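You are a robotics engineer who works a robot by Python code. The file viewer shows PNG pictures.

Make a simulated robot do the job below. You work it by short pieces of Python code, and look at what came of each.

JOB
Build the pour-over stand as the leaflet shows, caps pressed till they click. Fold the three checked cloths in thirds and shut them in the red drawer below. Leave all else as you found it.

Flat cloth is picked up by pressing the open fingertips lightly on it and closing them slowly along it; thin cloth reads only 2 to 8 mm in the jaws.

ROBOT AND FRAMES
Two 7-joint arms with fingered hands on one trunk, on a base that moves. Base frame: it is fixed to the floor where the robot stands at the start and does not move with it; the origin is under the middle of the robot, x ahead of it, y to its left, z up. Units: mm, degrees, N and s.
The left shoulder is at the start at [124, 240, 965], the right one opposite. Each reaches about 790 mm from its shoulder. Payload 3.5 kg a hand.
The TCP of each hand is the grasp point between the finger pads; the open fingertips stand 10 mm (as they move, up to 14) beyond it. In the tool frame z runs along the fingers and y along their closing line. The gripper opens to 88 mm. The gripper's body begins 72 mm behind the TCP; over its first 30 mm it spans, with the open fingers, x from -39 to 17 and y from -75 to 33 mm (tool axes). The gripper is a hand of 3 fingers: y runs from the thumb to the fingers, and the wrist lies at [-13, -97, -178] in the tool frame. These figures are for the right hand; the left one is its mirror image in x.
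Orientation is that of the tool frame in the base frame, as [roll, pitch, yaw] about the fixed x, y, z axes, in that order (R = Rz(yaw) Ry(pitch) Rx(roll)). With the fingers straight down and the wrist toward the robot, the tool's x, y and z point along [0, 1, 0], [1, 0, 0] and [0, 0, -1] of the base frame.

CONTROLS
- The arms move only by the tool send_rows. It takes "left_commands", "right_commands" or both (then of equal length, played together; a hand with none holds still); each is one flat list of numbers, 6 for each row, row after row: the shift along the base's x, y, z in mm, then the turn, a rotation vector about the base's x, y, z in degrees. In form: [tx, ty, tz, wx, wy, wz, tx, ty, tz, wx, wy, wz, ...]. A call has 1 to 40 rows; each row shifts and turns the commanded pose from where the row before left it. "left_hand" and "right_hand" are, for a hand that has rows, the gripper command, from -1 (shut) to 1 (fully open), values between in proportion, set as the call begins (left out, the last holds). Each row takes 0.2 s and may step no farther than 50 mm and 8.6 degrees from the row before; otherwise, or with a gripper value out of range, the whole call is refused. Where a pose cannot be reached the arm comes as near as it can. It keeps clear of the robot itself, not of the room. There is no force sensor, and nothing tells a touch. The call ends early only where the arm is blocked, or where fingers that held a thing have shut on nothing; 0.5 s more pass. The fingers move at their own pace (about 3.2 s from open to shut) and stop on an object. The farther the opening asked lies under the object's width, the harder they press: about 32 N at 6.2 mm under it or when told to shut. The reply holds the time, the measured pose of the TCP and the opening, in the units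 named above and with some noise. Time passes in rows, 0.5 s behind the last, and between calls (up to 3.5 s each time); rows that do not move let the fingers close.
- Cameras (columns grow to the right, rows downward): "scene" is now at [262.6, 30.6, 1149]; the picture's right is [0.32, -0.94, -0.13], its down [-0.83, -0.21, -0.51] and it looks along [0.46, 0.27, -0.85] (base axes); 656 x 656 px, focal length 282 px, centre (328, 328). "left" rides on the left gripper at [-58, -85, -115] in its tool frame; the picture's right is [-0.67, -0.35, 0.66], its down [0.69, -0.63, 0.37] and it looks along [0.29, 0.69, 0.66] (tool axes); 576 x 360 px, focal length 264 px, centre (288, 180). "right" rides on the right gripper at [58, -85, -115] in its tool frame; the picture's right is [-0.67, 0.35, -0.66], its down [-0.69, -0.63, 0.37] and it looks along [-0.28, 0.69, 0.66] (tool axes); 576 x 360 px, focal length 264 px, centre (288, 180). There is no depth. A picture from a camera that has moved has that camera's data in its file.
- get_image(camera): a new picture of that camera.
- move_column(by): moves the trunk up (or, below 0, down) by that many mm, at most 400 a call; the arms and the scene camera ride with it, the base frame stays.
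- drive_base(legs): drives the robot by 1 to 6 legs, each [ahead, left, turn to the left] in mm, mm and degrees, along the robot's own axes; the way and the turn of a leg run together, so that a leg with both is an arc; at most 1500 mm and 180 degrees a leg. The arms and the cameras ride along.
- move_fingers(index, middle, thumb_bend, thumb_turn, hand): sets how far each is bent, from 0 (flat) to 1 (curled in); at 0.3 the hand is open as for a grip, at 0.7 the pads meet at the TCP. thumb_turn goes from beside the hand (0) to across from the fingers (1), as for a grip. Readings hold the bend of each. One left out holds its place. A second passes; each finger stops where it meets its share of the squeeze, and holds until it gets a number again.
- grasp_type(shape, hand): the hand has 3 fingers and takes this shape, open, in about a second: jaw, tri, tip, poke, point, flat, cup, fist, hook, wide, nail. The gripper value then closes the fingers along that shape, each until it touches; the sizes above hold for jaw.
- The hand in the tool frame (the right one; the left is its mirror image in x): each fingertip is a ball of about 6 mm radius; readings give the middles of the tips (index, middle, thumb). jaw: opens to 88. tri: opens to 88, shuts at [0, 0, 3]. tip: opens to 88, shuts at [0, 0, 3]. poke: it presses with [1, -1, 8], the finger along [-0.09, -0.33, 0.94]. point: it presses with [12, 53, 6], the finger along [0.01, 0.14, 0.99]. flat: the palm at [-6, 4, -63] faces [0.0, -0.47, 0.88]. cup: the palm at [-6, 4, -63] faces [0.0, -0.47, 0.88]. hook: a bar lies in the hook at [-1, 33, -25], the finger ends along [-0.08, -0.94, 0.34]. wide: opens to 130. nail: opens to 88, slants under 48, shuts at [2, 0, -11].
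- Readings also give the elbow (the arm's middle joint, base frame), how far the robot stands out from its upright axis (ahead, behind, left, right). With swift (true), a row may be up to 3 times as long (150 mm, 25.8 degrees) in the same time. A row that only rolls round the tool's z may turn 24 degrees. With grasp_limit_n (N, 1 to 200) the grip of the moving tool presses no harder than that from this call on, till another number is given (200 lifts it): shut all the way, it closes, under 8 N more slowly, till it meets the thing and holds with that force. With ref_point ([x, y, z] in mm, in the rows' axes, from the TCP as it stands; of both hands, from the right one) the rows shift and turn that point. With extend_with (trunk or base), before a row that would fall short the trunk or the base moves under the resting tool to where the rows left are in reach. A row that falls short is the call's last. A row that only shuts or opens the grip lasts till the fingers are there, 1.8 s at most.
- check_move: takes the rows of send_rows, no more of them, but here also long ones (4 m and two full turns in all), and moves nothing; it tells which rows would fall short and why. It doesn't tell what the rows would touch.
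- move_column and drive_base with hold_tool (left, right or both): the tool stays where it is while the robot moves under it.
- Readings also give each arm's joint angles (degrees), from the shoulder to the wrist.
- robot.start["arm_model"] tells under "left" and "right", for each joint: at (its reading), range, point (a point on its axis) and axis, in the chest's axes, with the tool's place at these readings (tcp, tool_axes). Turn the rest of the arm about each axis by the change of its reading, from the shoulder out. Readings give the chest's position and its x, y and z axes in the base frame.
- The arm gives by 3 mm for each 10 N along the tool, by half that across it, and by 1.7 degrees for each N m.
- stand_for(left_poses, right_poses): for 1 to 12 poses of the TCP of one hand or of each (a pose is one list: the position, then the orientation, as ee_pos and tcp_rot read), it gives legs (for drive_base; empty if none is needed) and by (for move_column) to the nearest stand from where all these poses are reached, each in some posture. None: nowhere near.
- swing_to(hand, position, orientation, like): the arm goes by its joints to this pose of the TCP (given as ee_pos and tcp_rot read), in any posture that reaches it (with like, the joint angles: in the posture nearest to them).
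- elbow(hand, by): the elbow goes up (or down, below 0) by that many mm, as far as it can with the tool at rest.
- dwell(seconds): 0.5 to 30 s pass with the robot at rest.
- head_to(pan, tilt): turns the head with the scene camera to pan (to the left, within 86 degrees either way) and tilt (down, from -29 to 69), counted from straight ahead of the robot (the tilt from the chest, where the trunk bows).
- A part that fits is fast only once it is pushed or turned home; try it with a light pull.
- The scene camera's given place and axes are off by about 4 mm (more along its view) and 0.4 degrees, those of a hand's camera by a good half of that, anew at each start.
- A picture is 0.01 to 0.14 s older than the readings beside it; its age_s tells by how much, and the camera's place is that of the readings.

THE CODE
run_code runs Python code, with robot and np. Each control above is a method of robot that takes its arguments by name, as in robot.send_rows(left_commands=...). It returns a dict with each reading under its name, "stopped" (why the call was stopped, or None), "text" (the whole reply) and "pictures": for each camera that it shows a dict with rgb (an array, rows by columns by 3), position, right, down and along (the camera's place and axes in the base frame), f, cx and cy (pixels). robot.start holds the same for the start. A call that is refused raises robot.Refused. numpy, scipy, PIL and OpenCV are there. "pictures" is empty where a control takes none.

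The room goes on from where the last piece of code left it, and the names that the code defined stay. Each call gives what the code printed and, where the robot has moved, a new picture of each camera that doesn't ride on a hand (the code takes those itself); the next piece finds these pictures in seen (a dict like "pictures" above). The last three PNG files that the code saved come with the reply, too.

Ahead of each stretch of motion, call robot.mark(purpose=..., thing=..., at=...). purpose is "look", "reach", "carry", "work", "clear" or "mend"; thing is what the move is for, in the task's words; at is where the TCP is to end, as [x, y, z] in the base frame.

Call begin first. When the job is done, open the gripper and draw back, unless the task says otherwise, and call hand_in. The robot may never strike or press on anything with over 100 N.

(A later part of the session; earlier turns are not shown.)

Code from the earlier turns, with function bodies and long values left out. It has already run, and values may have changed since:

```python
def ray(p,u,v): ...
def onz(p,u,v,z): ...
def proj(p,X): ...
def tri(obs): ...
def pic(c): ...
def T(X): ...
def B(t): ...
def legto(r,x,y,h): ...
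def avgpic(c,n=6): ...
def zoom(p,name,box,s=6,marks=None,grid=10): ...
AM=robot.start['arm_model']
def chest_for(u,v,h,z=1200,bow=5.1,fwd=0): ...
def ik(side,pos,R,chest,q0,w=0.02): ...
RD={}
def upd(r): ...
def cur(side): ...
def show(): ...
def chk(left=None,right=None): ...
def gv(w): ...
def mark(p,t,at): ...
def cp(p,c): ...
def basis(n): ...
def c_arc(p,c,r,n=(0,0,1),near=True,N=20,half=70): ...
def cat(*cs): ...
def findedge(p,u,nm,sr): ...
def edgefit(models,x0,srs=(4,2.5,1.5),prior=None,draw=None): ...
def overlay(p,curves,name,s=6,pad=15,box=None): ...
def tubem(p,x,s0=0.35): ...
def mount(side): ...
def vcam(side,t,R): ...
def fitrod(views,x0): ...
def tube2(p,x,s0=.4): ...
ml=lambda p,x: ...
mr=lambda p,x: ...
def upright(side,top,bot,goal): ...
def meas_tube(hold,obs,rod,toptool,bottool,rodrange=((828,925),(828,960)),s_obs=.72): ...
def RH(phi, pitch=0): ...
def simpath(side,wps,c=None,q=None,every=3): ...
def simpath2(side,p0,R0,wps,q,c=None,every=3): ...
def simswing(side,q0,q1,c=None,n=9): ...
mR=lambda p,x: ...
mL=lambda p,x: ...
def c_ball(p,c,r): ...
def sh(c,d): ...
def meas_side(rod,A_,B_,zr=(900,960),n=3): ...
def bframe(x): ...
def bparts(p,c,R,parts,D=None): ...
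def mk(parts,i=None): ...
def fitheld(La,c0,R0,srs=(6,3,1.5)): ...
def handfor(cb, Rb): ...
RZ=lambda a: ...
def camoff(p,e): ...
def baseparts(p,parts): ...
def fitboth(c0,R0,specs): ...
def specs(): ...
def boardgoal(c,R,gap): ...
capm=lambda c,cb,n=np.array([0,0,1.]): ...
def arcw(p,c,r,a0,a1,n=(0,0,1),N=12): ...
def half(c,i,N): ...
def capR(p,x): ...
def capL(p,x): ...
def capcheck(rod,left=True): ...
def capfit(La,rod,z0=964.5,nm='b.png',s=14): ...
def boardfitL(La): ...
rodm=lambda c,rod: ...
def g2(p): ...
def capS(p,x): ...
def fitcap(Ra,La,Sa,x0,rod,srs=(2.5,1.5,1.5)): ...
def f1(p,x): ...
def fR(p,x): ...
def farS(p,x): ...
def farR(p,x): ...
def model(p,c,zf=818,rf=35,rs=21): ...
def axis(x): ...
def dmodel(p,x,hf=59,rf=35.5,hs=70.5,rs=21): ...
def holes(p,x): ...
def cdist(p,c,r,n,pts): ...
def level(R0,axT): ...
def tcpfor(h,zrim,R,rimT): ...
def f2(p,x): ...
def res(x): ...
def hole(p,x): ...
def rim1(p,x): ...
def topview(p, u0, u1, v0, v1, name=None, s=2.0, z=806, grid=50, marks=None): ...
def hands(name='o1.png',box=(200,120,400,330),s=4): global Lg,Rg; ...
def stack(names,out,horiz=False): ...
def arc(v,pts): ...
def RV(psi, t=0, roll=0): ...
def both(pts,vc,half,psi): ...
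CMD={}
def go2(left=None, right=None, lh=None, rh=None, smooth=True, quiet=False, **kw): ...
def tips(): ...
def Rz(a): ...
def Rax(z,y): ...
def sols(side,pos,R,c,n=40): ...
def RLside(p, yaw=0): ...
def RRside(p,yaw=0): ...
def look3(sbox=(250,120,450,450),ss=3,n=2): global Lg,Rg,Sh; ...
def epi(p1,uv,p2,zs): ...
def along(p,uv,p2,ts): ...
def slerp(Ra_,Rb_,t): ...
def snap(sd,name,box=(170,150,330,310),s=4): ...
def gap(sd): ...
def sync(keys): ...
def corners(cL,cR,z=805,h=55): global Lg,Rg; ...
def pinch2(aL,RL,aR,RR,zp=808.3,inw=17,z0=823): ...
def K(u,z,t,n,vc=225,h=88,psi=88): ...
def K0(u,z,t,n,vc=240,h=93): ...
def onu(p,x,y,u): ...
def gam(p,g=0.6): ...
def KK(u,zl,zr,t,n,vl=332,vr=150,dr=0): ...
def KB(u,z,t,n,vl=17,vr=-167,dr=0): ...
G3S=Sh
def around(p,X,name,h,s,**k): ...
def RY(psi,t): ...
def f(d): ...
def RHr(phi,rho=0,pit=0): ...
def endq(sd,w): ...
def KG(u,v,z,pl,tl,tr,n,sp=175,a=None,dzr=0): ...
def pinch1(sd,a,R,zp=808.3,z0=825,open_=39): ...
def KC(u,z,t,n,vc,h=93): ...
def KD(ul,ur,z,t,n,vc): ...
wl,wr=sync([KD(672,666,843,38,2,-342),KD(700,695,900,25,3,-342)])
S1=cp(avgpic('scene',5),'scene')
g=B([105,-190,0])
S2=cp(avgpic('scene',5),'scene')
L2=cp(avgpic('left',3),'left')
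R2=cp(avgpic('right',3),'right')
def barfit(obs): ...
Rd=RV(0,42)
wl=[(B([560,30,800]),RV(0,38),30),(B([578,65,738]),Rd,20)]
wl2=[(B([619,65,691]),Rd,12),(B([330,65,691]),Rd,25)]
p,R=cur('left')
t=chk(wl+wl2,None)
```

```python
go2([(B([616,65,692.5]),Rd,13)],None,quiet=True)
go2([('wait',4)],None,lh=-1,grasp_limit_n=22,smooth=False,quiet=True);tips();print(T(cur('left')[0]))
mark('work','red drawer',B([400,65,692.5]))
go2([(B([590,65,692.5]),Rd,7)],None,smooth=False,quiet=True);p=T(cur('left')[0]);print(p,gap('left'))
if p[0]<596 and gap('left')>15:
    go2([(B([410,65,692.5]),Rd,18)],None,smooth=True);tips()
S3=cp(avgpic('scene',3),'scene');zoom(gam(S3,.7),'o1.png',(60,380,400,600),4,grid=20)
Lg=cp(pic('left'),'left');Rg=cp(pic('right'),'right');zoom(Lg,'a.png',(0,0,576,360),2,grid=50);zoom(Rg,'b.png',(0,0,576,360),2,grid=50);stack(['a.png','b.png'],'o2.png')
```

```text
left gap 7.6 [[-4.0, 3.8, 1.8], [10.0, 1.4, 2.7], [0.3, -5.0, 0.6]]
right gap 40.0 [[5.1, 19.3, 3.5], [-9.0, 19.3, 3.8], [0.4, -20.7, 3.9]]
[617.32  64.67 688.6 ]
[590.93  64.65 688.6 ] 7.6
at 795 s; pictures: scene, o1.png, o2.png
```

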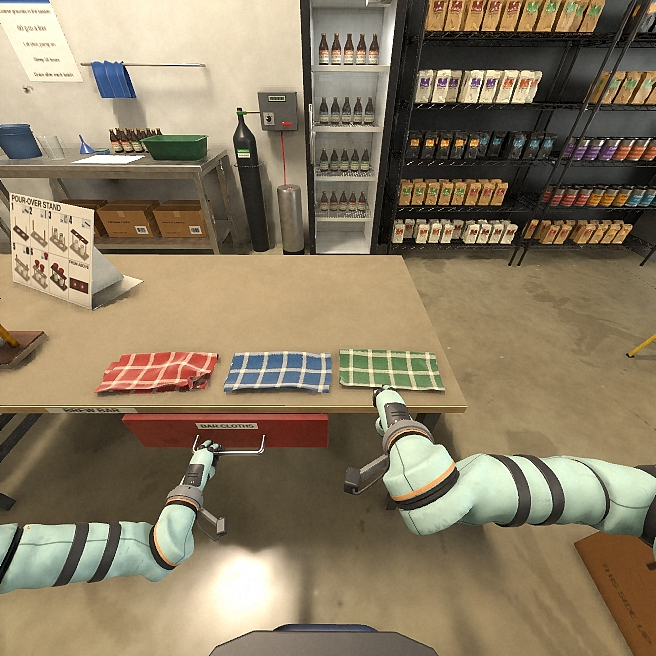

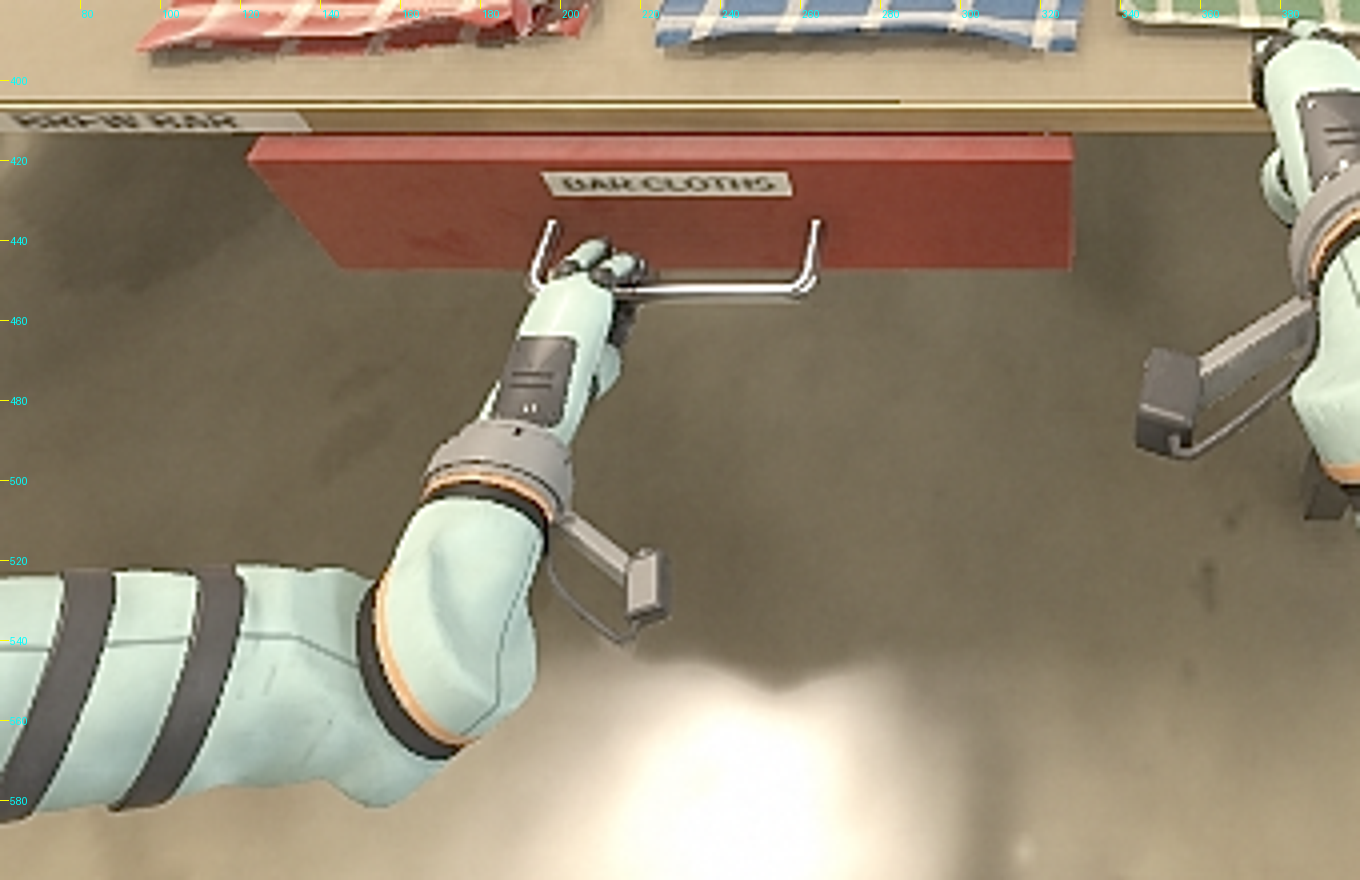

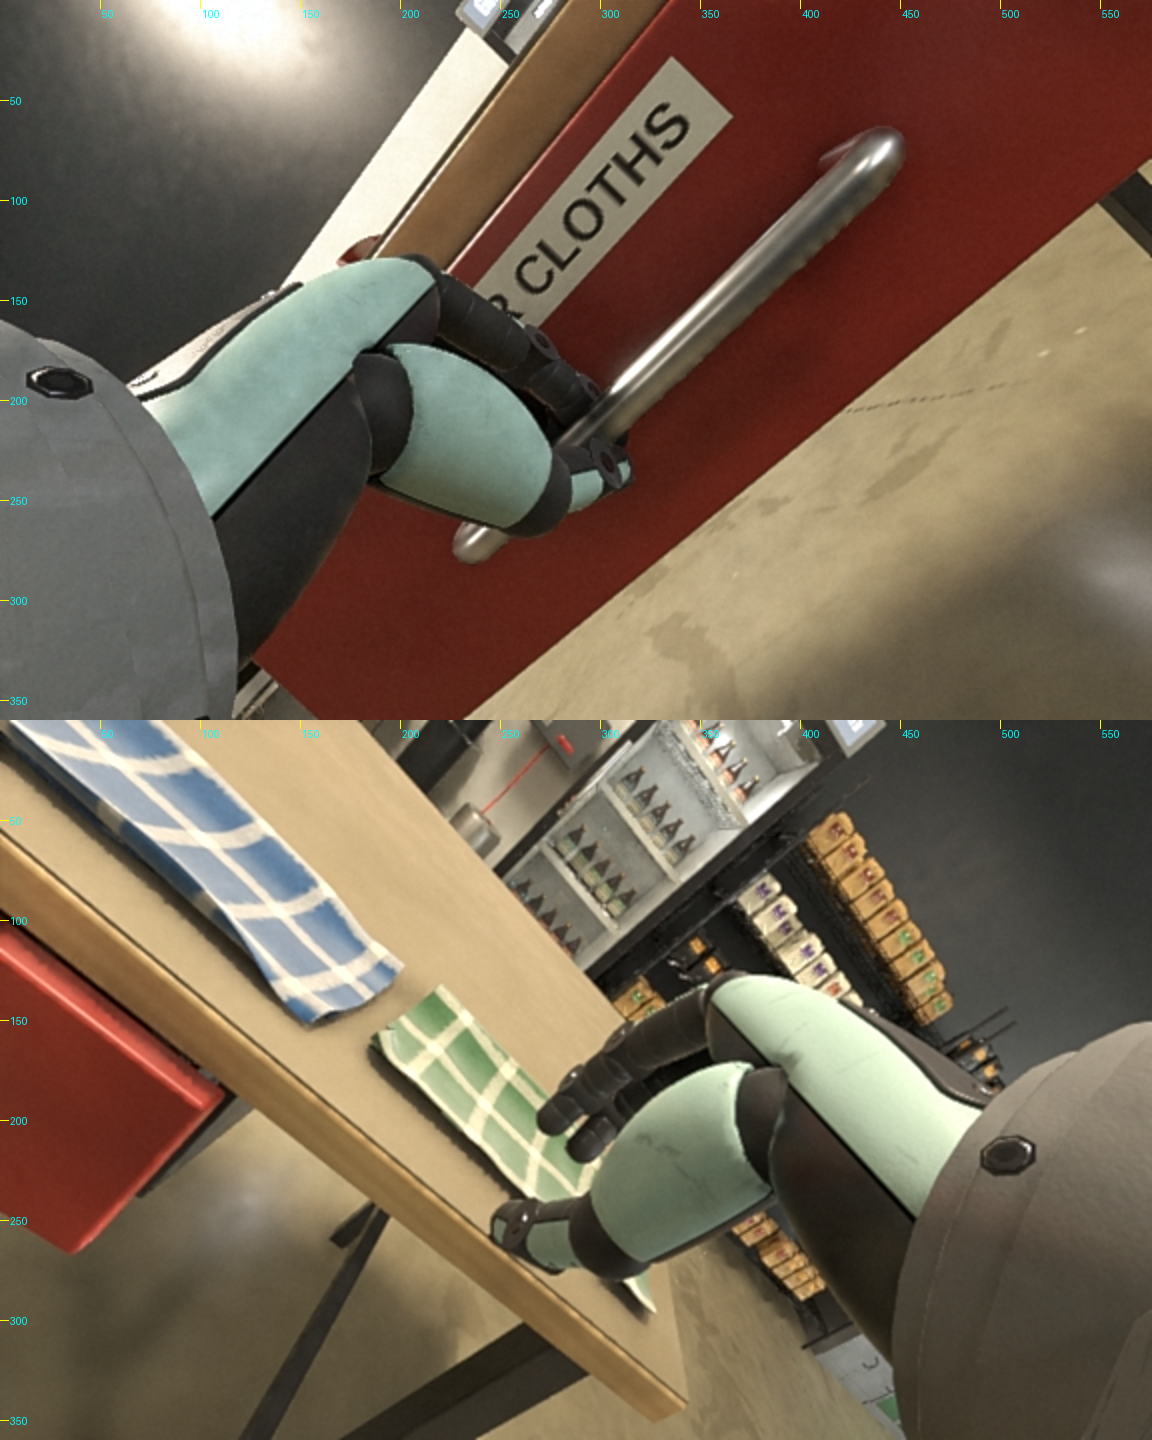

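```python
import inspect, time
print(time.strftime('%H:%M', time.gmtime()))
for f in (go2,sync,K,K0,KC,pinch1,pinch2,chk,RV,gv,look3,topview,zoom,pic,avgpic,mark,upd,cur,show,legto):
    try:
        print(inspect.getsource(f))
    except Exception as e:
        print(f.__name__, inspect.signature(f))
show()
p=pic('scene'); zoom(p,'s.png',(0,0,656,656),1.5)
```

```text
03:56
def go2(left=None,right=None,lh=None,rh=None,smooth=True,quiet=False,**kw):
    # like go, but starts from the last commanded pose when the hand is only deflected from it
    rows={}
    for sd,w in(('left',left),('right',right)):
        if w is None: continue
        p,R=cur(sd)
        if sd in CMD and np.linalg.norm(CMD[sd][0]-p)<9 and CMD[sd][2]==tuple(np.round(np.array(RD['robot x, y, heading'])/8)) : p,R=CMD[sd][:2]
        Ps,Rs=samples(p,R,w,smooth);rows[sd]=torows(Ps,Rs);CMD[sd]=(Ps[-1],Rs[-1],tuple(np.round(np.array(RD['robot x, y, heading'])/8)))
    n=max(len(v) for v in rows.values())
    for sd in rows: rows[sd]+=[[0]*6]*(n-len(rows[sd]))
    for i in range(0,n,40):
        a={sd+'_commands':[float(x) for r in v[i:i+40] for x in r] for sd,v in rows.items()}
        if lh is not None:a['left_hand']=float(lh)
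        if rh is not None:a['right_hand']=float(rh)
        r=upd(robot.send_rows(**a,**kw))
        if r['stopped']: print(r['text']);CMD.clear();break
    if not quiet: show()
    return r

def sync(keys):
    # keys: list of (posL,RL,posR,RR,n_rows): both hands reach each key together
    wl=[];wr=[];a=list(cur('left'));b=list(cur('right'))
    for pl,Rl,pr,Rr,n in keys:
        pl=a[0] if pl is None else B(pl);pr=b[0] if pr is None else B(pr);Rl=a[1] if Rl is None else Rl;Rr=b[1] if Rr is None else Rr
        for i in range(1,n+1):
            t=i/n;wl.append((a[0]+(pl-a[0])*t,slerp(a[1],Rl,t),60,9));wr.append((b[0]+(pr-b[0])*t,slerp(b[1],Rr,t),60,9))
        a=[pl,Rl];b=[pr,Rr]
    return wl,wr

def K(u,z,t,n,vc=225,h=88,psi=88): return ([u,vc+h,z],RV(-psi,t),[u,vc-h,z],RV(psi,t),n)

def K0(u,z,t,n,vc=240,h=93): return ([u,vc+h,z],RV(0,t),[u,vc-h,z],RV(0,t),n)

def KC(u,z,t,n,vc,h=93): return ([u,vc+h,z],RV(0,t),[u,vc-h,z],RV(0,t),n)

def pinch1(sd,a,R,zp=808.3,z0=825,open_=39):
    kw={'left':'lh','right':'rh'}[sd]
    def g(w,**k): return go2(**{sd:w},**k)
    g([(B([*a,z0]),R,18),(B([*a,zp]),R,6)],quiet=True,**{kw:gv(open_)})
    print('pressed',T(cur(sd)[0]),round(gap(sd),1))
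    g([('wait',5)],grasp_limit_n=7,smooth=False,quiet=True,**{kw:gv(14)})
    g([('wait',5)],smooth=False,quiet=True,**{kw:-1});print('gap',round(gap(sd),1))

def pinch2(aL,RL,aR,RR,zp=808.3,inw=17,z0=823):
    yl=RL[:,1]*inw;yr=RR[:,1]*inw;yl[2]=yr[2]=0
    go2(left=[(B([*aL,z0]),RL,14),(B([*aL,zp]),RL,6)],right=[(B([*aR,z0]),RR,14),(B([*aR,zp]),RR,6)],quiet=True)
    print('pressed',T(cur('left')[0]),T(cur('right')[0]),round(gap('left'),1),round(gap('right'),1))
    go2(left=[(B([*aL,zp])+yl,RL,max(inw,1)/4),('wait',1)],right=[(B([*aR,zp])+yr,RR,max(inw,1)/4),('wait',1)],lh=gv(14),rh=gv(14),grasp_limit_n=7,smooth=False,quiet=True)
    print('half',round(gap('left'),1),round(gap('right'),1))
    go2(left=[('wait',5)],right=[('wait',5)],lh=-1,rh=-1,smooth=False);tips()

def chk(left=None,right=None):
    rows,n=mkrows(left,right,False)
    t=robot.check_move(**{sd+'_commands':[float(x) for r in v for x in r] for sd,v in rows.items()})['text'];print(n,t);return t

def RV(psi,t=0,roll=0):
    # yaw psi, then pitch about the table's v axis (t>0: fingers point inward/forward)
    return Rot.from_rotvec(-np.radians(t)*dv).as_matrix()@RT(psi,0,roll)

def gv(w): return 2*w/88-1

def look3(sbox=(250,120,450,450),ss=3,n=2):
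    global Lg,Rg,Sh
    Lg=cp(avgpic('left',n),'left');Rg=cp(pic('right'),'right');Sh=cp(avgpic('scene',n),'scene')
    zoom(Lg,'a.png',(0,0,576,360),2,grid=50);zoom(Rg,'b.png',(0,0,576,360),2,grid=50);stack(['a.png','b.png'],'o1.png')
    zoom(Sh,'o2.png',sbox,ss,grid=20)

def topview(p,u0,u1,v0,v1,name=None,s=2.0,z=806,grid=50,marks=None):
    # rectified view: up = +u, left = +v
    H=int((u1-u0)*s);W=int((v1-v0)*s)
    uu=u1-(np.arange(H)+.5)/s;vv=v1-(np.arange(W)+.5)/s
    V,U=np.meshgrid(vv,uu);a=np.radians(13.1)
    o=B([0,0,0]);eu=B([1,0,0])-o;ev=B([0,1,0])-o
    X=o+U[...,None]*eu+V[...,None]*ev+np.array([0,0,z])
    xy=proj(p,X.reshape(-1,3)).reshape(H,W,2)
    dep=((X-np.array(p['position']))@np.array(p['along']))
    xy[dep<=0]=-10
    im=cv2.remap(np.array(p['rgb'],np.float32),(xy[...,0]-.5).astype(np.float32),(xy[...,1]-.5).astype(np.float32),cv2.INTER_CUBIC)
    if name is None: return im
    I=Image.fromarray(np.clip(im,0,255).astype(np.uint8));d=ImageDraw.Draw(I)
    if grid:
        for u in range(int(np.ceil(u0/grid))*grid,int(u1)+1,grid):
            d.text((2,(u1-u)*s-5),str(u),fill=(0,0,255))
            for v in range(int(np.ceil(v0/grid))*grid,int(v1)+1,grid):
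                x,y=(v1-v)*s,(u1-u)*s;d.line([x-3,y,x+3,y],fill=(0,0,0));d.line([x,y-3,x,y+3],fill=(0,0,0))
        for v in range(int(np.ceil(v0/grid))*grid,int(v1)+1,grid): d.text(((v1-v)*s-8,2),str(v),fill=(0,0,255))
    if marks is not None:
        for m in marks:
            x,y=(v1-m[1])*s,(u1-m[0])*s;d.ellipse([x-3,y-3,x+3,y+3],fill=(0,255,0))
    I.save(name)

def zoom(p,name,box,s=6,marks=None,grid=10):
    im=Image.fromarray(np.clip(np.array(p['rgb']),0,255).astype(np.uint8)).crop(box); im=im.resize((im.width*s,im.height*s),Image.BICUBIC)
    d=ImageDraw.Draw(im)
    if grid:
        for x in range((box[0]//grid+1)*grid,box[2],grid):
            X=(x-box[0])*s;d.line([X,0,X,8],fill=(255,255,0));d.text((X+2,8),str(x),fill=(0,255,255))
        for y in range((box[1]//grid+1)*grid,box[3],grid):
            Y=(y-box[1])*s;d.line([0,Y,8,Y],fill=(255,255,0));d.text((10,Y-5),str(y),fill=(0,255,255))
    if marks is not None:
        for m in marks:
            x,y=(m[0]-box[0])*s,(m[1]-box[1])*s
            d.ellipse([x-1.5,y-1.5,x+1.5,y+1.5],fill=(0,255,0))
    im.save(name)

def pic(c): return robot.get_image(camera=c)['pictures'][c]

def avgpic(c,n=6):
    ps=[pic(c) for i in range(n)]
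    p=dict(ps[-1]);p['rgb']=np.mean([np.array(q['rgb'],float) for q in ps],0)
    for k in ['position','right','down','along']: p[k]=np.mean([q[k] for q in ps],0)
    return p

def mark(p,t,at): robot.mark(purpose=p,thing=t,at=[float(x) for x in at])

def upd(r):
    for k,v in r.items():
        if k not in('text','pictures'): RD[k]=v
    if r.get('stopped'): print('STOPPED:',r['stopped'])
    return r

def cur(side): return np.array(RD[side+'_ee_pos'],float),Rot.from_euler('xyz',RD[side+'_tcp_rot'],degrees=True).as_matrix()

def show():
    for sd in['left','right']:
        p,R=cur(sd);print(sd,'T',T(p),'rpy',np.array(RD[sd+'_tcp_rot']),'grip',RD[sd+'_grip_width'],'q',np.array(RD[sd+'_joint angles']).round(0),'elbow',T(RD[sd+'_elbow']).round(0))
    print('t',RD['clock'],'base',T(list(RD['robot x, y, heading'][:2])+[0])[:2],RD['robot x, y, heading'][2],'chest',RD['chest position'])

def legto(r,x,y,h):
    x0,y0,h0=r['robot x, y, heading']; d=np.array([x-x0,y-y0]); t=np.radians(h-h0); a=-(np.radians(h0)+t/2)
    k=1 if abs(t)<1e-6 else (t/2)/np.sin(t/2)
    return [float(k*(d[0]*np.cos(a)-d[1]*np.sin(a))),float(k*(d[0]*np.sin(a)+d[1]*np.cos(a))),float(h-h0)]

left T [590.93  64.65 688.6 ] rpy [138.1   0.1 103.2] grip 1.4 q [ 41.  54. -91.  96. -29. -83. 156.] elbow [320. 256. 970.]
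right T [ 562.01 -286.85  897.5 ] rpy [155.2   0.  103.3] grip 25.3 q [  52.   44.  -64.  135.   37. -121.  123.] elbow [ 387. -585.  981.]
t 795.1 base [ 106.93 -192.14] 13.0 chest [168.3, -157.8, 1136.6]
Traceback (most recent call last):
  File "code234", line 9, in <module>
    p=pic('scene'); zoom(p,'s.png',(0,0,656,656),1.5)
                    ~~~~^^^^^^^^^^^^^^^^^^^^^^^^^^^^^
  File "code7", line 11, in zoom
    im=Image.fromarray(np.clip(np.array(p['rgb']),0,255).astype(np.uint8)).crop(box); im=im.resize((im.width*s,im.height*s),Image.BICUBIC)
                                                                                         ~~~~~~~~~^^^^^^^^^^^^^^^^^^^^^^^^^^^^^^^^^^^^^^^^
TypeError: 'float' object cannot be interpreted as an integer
at 795 s; pictures: none, as the robot has not moved
```

```python
look3(sbox=(0,0,656,656),ss=2)
print(gap('left'));tips()
```

```text
7.6
left gap 7.6 [[-4.0, 3.8, 1.8], [10.0, 1.4, 2.7], [0.3, -5.0, 0.6]]
right gap 40.0 [[5.1, 19.3, 3.5], [-9.0, 19.3, 3.8], [0.4, -20.7, 3.9]]
at 795 s; pictures: o1.png, o2.png
```

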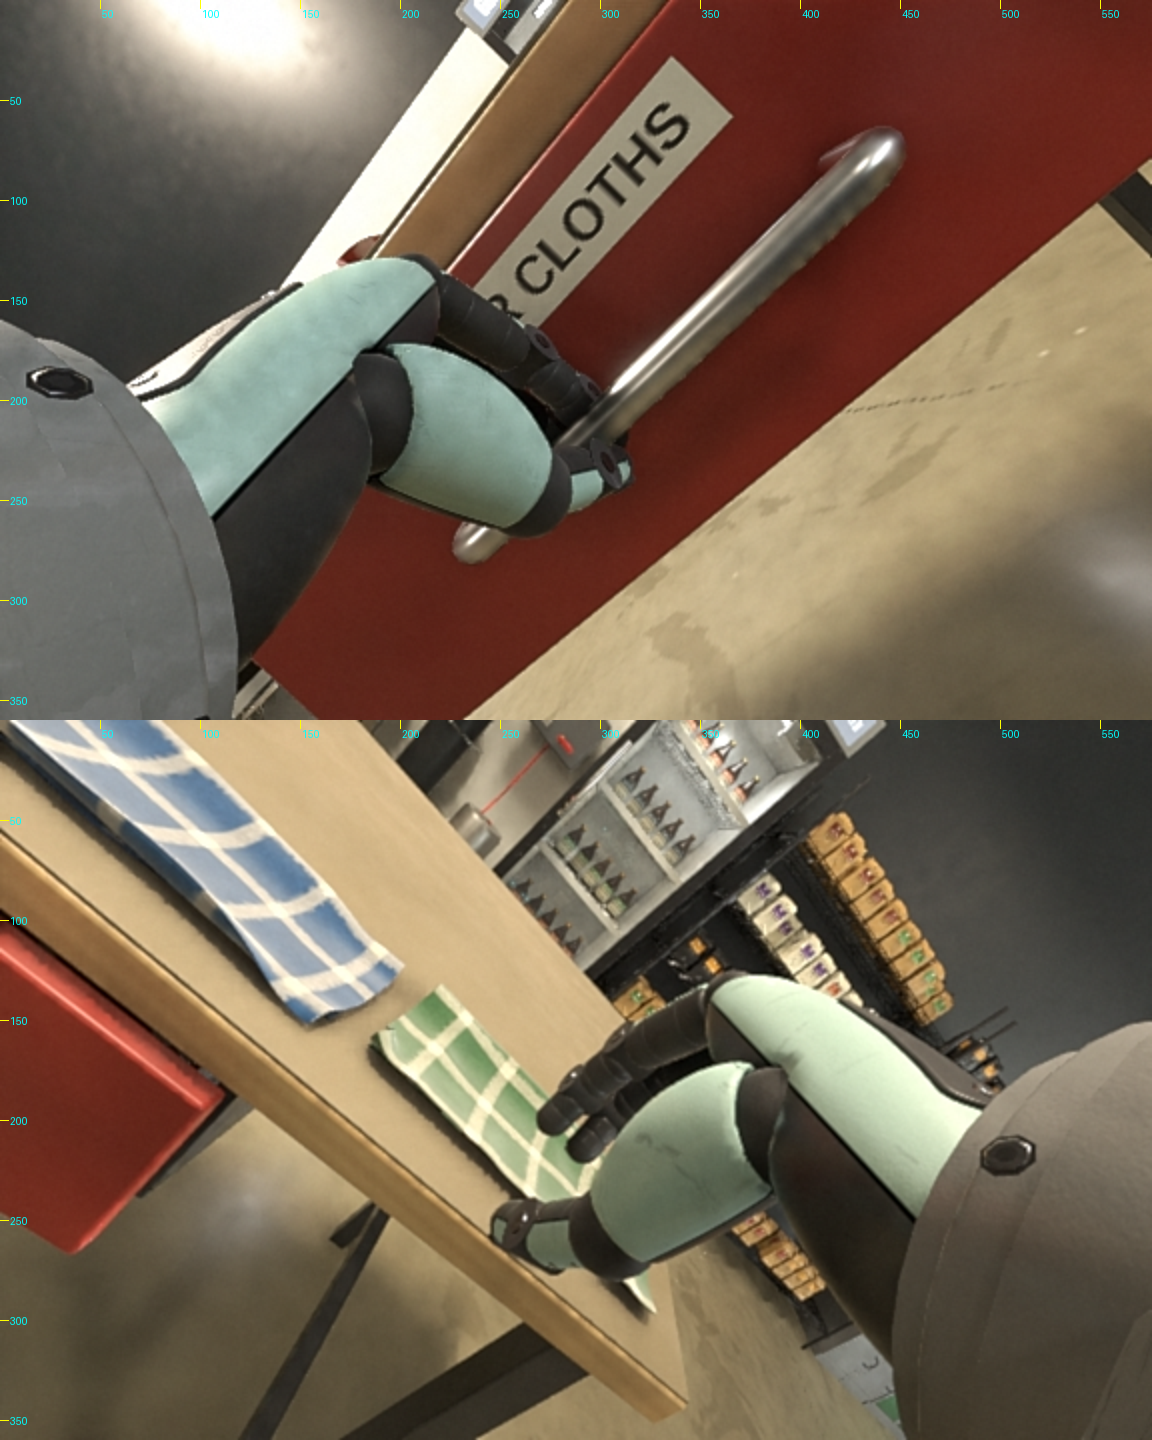

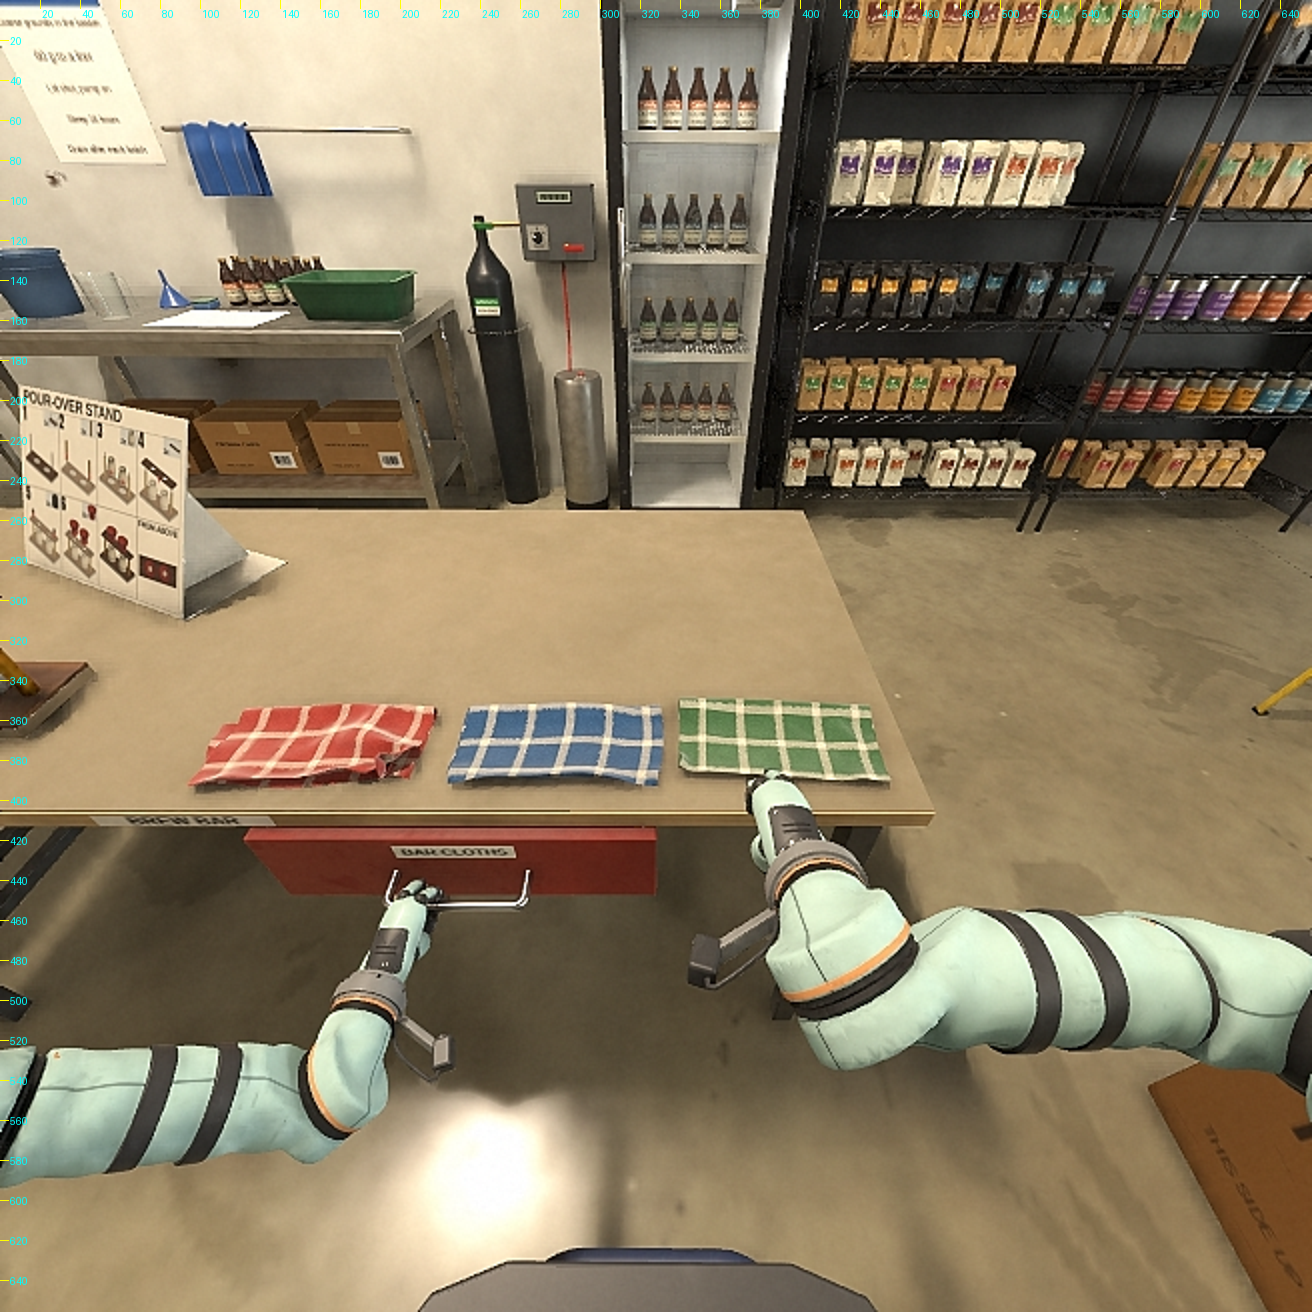

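```python
mark('work','red drawer',B([415,65,690]))
r=go2([(B([415,65,690]),Rd,18)])
tips()
look3(sbox=(40,320,420,600),ss=3)
```

```text
left T [416.44  63.57 687.7 ] rpy [138.    0.1 103.2] grip 1.4 q [  21.   58.  -95.  111.  -38. -103.  160.] elbow [228. 285. 954.]
right T [ 561.94 -287.14  897.4 ] rpy [155.2  -0.1 103.3] grip 25.3 q [  52.   44.  -64.  135.   37. -121.  123.] elbow [ 387. -586.  982.]
t 798.0 base [ 106.93 -192.14] 13.0 chest [167.0, -158.6, 1137.3]
left gap 7.6 [[-4.0, 3.8, 1.8], [10.2, 2.0, 2.2], [0.4, -4.7, 1.5]]
right gap 40.0 [[5.1, 19.3, 3.5], [-9.0, 19.3, 3.8], [0.4, -20.7, 3.9]]
at 798 s; pictures: scene, o1.png, o2.png
```

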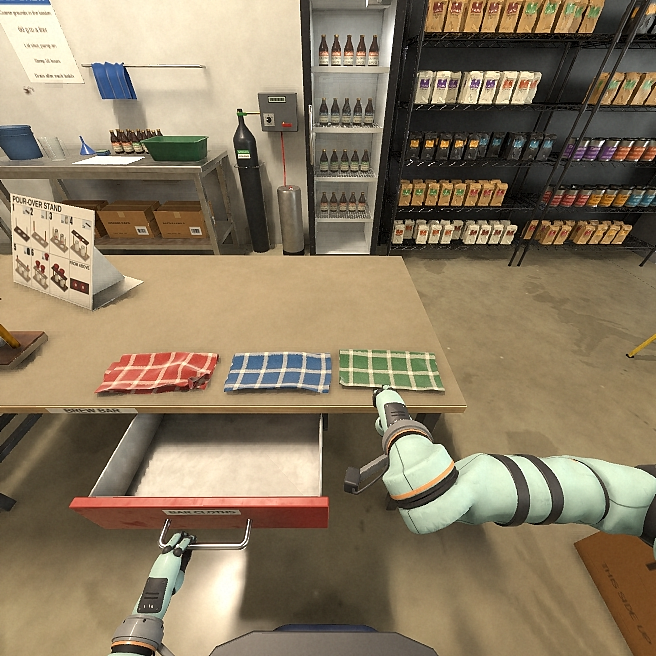

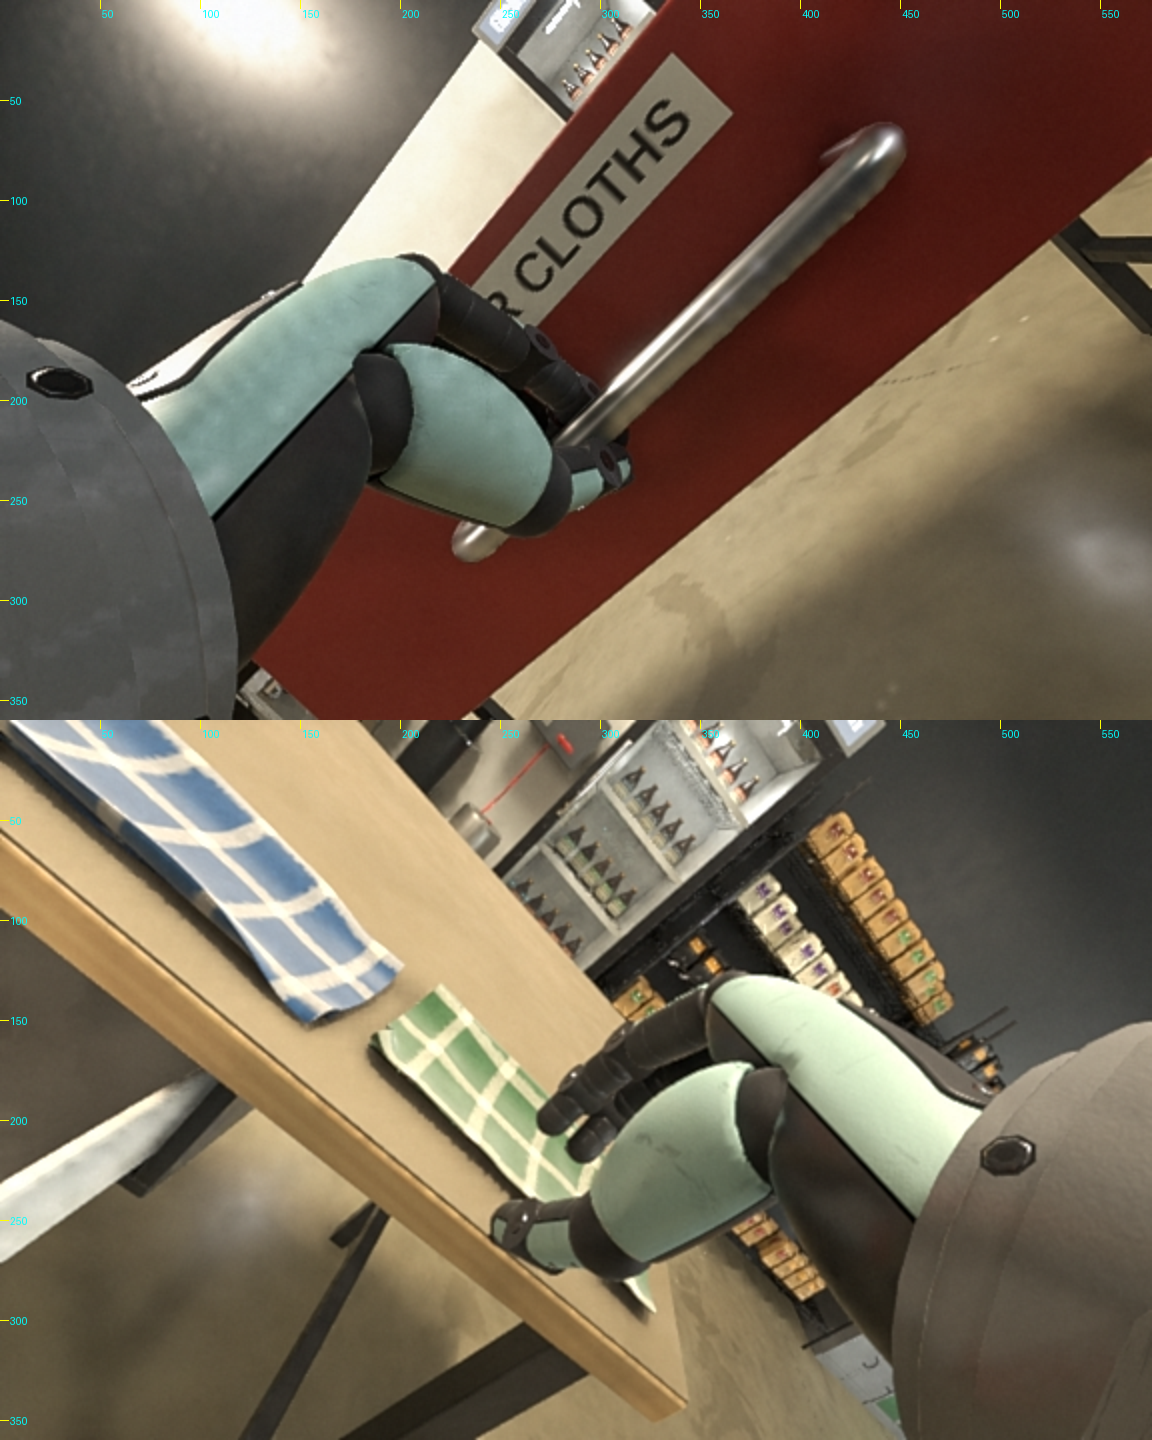

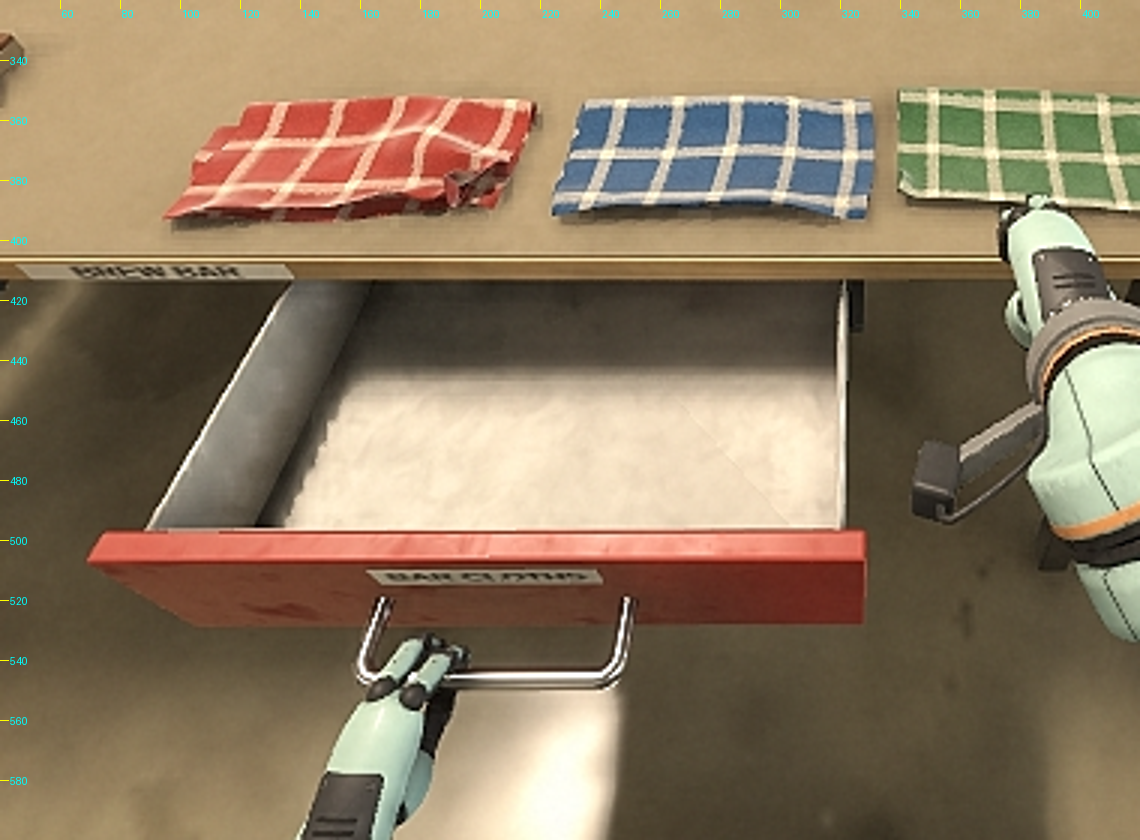

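```python
S=cp(avgpic('scene',5),'scene')
print(T(S['position']))
zoom(S,'a.png',(60,400,200,540),8,grid=10)
zoom(S,'b.png',(260,400,360,540),8,grid=10)
stack(['a.png','b.png'],'o1.png',True)
def px(x,y): return (40+x/3,320+y/3)
for nm,xy in dict(ftl=(88,561),ftr=(865,561),btl=(103,533),btr=(864,532),wl_far=(292,283),wl_near=(147,529),wr_far=(846,283),wr_near=(842,529),fl_far=(372,283),fl_near=(255,526)).items():
    print(nm,[T(onz(S,*px(*xy),z)).round(0) for z in (765,750,735,660,645)])
```

```text
[ 278.09 -192.6  1345.45]
ftl [array([453., 275., 765.]), array([458., 287., 750.]), array([462., 299., 735.]), array([485., 359., 660.]), array([490., 371., 645.])]
ftr [array([ 456., -194.,  765.]), array([ 460., -194.,  750.]), array([ 465., -195.,  735.]), array([ 488., -195.,  660.]), array([ 492., -195.,  645.])]
btl [array([469., 276., 765.]), array([474., 288., 750.]), array([478., 300., 735.]), array([503., 361., 660.]), array([508., 373., 645.])]
btr [array([ 471., -194.,  765.]), array([ 476., -194.,  750.]), array([ 481., -194.,  735.]), array([ 506., -194.,  660.]), array([ 511., -194.,  645.])]
wl_far [array([644., 250., 765.]), array([653., 261., 750.]), array([662., 273., 735.]), array([710., 330., 660.]), array([719., 341., 645.])]
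wl_near [array([471., 250., 765.]), array([476., 262., 750.]), array([481., 273., 735.]), array([506., 331., 660.]), array([511., 342., 645.])]
wr_far [array([ 646., -179.,  765.]), array([ 655., -179.,  750.]), array([ 665., -178.,  735.]), array([ 713., -177.,  660.]), array([ 722., -176.,  645.])]
wr_near [array([ 473., -180.,  765.]), array([ 478., -180.,  750.]), array([ 483., -179.,  735.]), array([ 508., -178.,  660.]), array([ 513., -178.,  645.])]
fl_far [array([644., 188., 765.]), array([653., 198., 750.]), array([663., 208., 735.]), array([710., 257., 660.]), array([720., 267., 645.])]
fl_near [array([473., 185., 765.]), array([478., 194., 750.]), array([483., 204., 735.]), array([508., 253., 660.]), array([513., 263., 645.])]
at 798 s; pictures: o1.png
```

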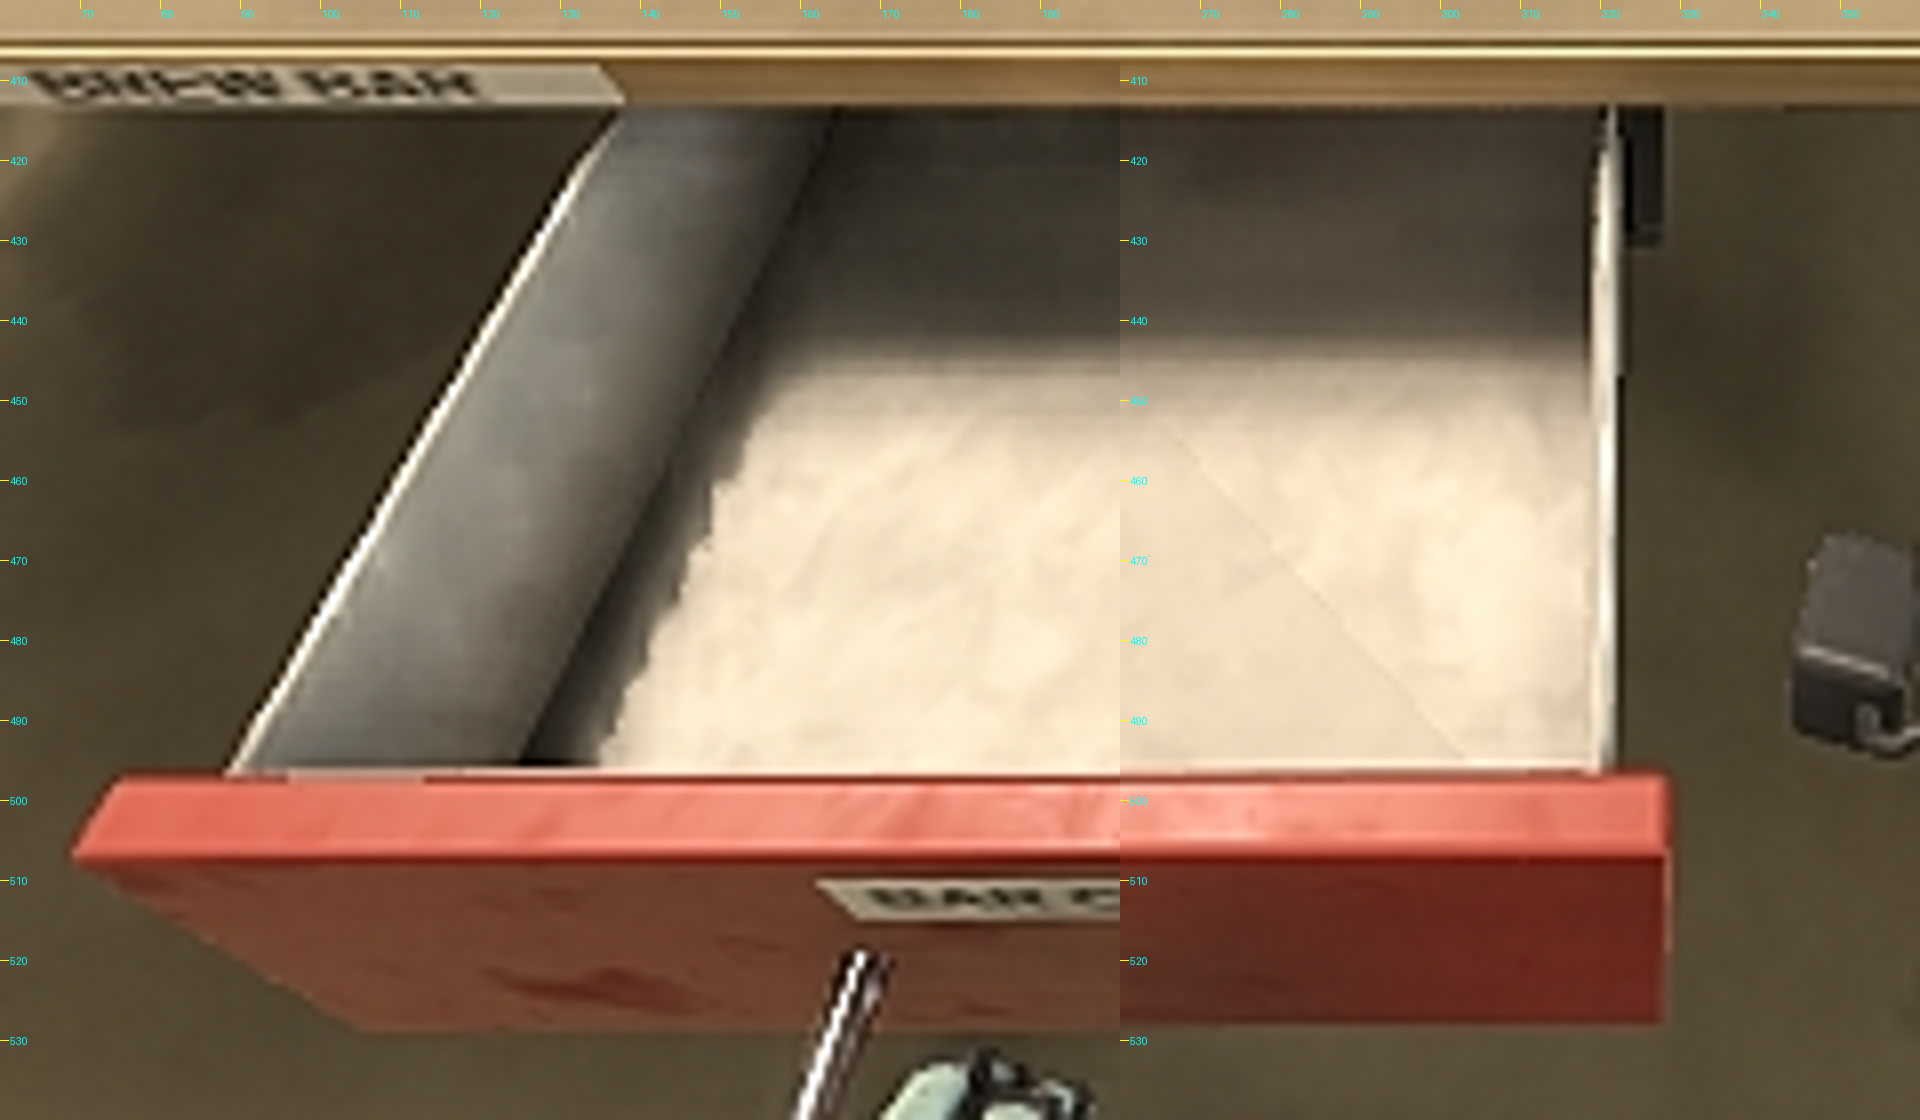

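```python
print({k:v for k,v in RD.items() if 'out' in k or 'column' in k or 'trunk' in k or 'chest' in k})
topview(S,640,860,-500,400,'o1.png',s=2.0,z=812)
```

```text
{'trunk travel left (down, up)': [-214.0, 240.0], 'stands out': [490.0, 250.0, 550.0, 460.0], 'chest position': [167.0, -158.6, 1137.3], 'chest axes': [[0.962, 0.2244, -0.1553], [-0.2272, 0.9739, -0.0004], [0.1512, 0.0356, 0.9879]], "left joints allow a turn about the tool's z of": [300.0, -120.0], "right joints allow a turn about the tool's z of": [70.0, -110.0], 'right hand out of reach, approached as far as the arm can': 'row 27 (row 27: joint 4 at its end (1 is at the shoulder); short by 3.0 mm and 0.0 degrees)', 'left hand out of reach, approached as far as the arm can': 'row 1'}
at 798 s; pictures: o1.png
```

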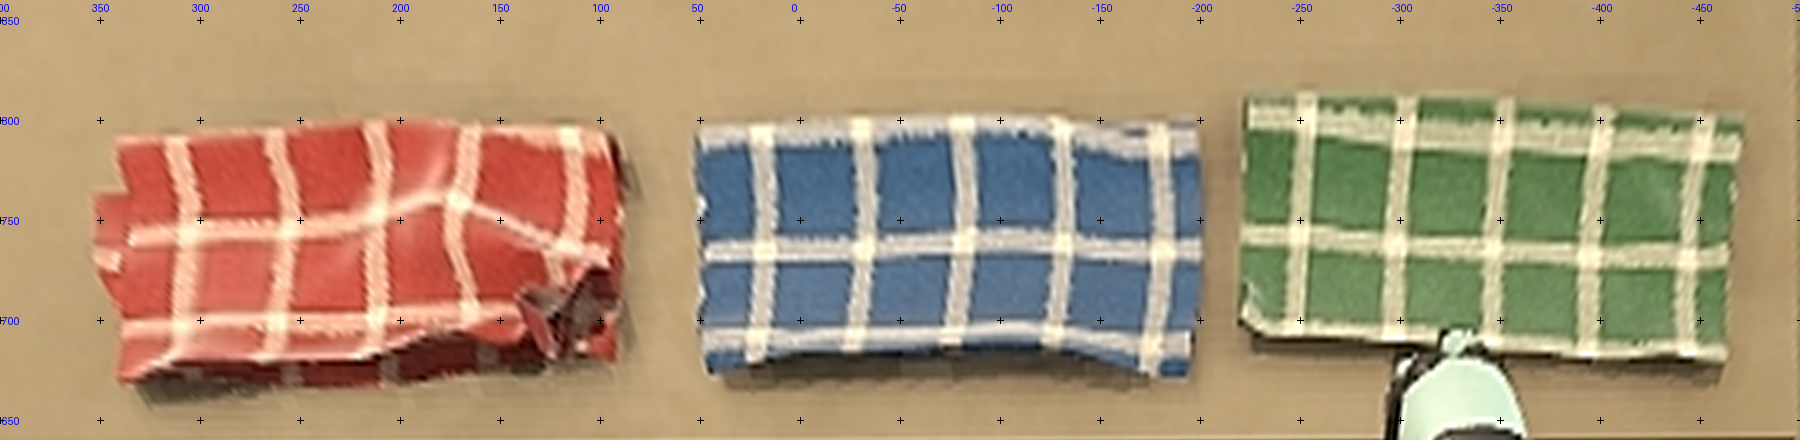

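```python
qL=np.array(RD['left_joint angles']);qR=np.array(RD['right_joint angles'])
print(AM['left']['range'],AM['right']['range'])
def test(bu,bv,cz,bow,fwd,poses):
    c=chest_for(bu,bv,0,cz,bow,fwd)
    for nm,(u,vc,z,t) in poses.items():
        out=[]
        for sd,sg,q0 in (('left',1,np.array([50,45,-80,80,0,-100,60.])),('right',-1,np.array([50,45,-80,80,0,-100,120.]))):
            best=None
            for j7 in (-60,0,60,120,180,240):
                q0=q0.copy();q0[6]=j7
                q,e,pts=ik(sd,B([u,vc+sg*90,z]),RV(-sg*88,t),c,q0)
                if best is None or e<best[1]-0.5: best=(q,e,pts)
            q,e,pts=best
            out.append(f"{sd[0]} e{e:.1f} d{np.linalg.norm(pts[5]-pts[1]):.0f} q{q.round(0)} elb{T(pts[3]).round(0)}")
        print(nm,*out,sep='\n   ')
test(107,-192,1137,9,20,{'green t10':(742,-344,810,10),'green t20':(742,-344,810,20),'blue t10':(730,-74,810,10)})
test(120,41,1137,9,20,{'blue t10':(730,-74,810,10),'red t10':(720,218,810,10),'place':(555,41,668,10)})
```

```text
[[-66.0, 170.0], [-23.0, 147.0], [-147.0, 147.0], [2.0, 144.0], [-164.0, 164.0], [-164.0, 164.0], [-172.0, 172.0]] [[-66.0, 170.0], [-23.0, 147.0], [-147.0, 147.0], [2.0, 144.0], [-164.0, 164.0], [-164.0, 164.0], [-172.0, 172.0]]
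green t10
   l e2.6 d590 q[ 83.  -2. -20.  11.  84. -68. -62.] elb[ 457.  -59. 1064.]
   r e0.0 d569 q[ 60.  29. -10.  42. 100. -99. -62.] elb[ 433. -521.  998.]
green t20
   l e0.0 d569 q[ 68.   2. -25.  42.  72. -68. -51.] elb[440. -16. 994.]
   r e0.0 d544 q[ 52.  33. -13.  57.  99. -88. -65.] elb[ 403. -548.  971.]
blue t10
   l e0.0 d554 q[ 57.  29. -16.  52. 101. -96. -55.] elb[422. 140. 983.]
   r e0.0 d573 q[ 69.   4. -20.  39.  79. -80. -48.] elb[ 447. -379. 1002.]
blue t10
   l e0.0 d560 q[ 65.   7. -23.  48.  81. -81. -42.] elb[452. 244. 985.]
   r e0.0 d541 q[ 54.  32. -19.  58. 103. -94. -52.] elb[ 425. -306.  976.]
red t10
   l e0.0 d543 q[ 51.  37. -16.  57. 108. -98. -56.] elb[411. 416. 980.]
   r e0.0 d573 q[ 70.  -1. -23.  39.  75. -76. -43.] elb[ 452. -116. 1001.]
place
   l e0.0 d455 q[ 30.  33. -43.  90.  79. -62. -40.] elb[318. 411. 894.]
   r e0.0 d454 q[ 30.  33. -43.  90.  79. -62. -40.] elb[ 318. -330.  894.]
at 798 s; pictures: none, as the robot has not moved
```

```python
mark('work','red drawer',B([372,65,689]))
go2([(B([372,65,689]),Rd,15)],quiet=True)
mark('clear','red drawer',B([440,60,880]))
go2([('wait',3)],lh=gv(44),smooth=False,quiet=True,grasp_limit_n=8)
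tips()
p0=T(cur('left')[0]);print(p0)
w=[(B([345,65,721]),Rd,14),(B([350,62,800]),RV(-10,32),30),(B([440,40,880]),RV(-35,20),35)]
t=chk(w)
```

```text
left gap 56.8 [[-4.9, 28.1, 3.6], [9.7, 27.8, 2.6], [-0.3, -28.9, 2.3]]
right gap 40.0 [[5.1, 19.3, 3.5], [-9.0, 19.3, 3.8], [0.4, -20.7, 3.9]]
[371.74  64.73 689.4 ]
10 left hand would fall short: row 7, 8, 9, 10 (row 7: joint 4 at its end (1 is at the shoulder); short by 28.0 mm and 6.0 degrees; the last pose is in reach with the trunk moved by 50.0 mm; with extend_with the robot looks for a place from which the rows are in reach)
left fingertips at the last pose, as now bent (base frame): [[444.0, 124.0, 883.0], [449.0, 137.0, 887.0], [395.0, 150.0, 870.0]]
at 801 s; pictures: scene
```

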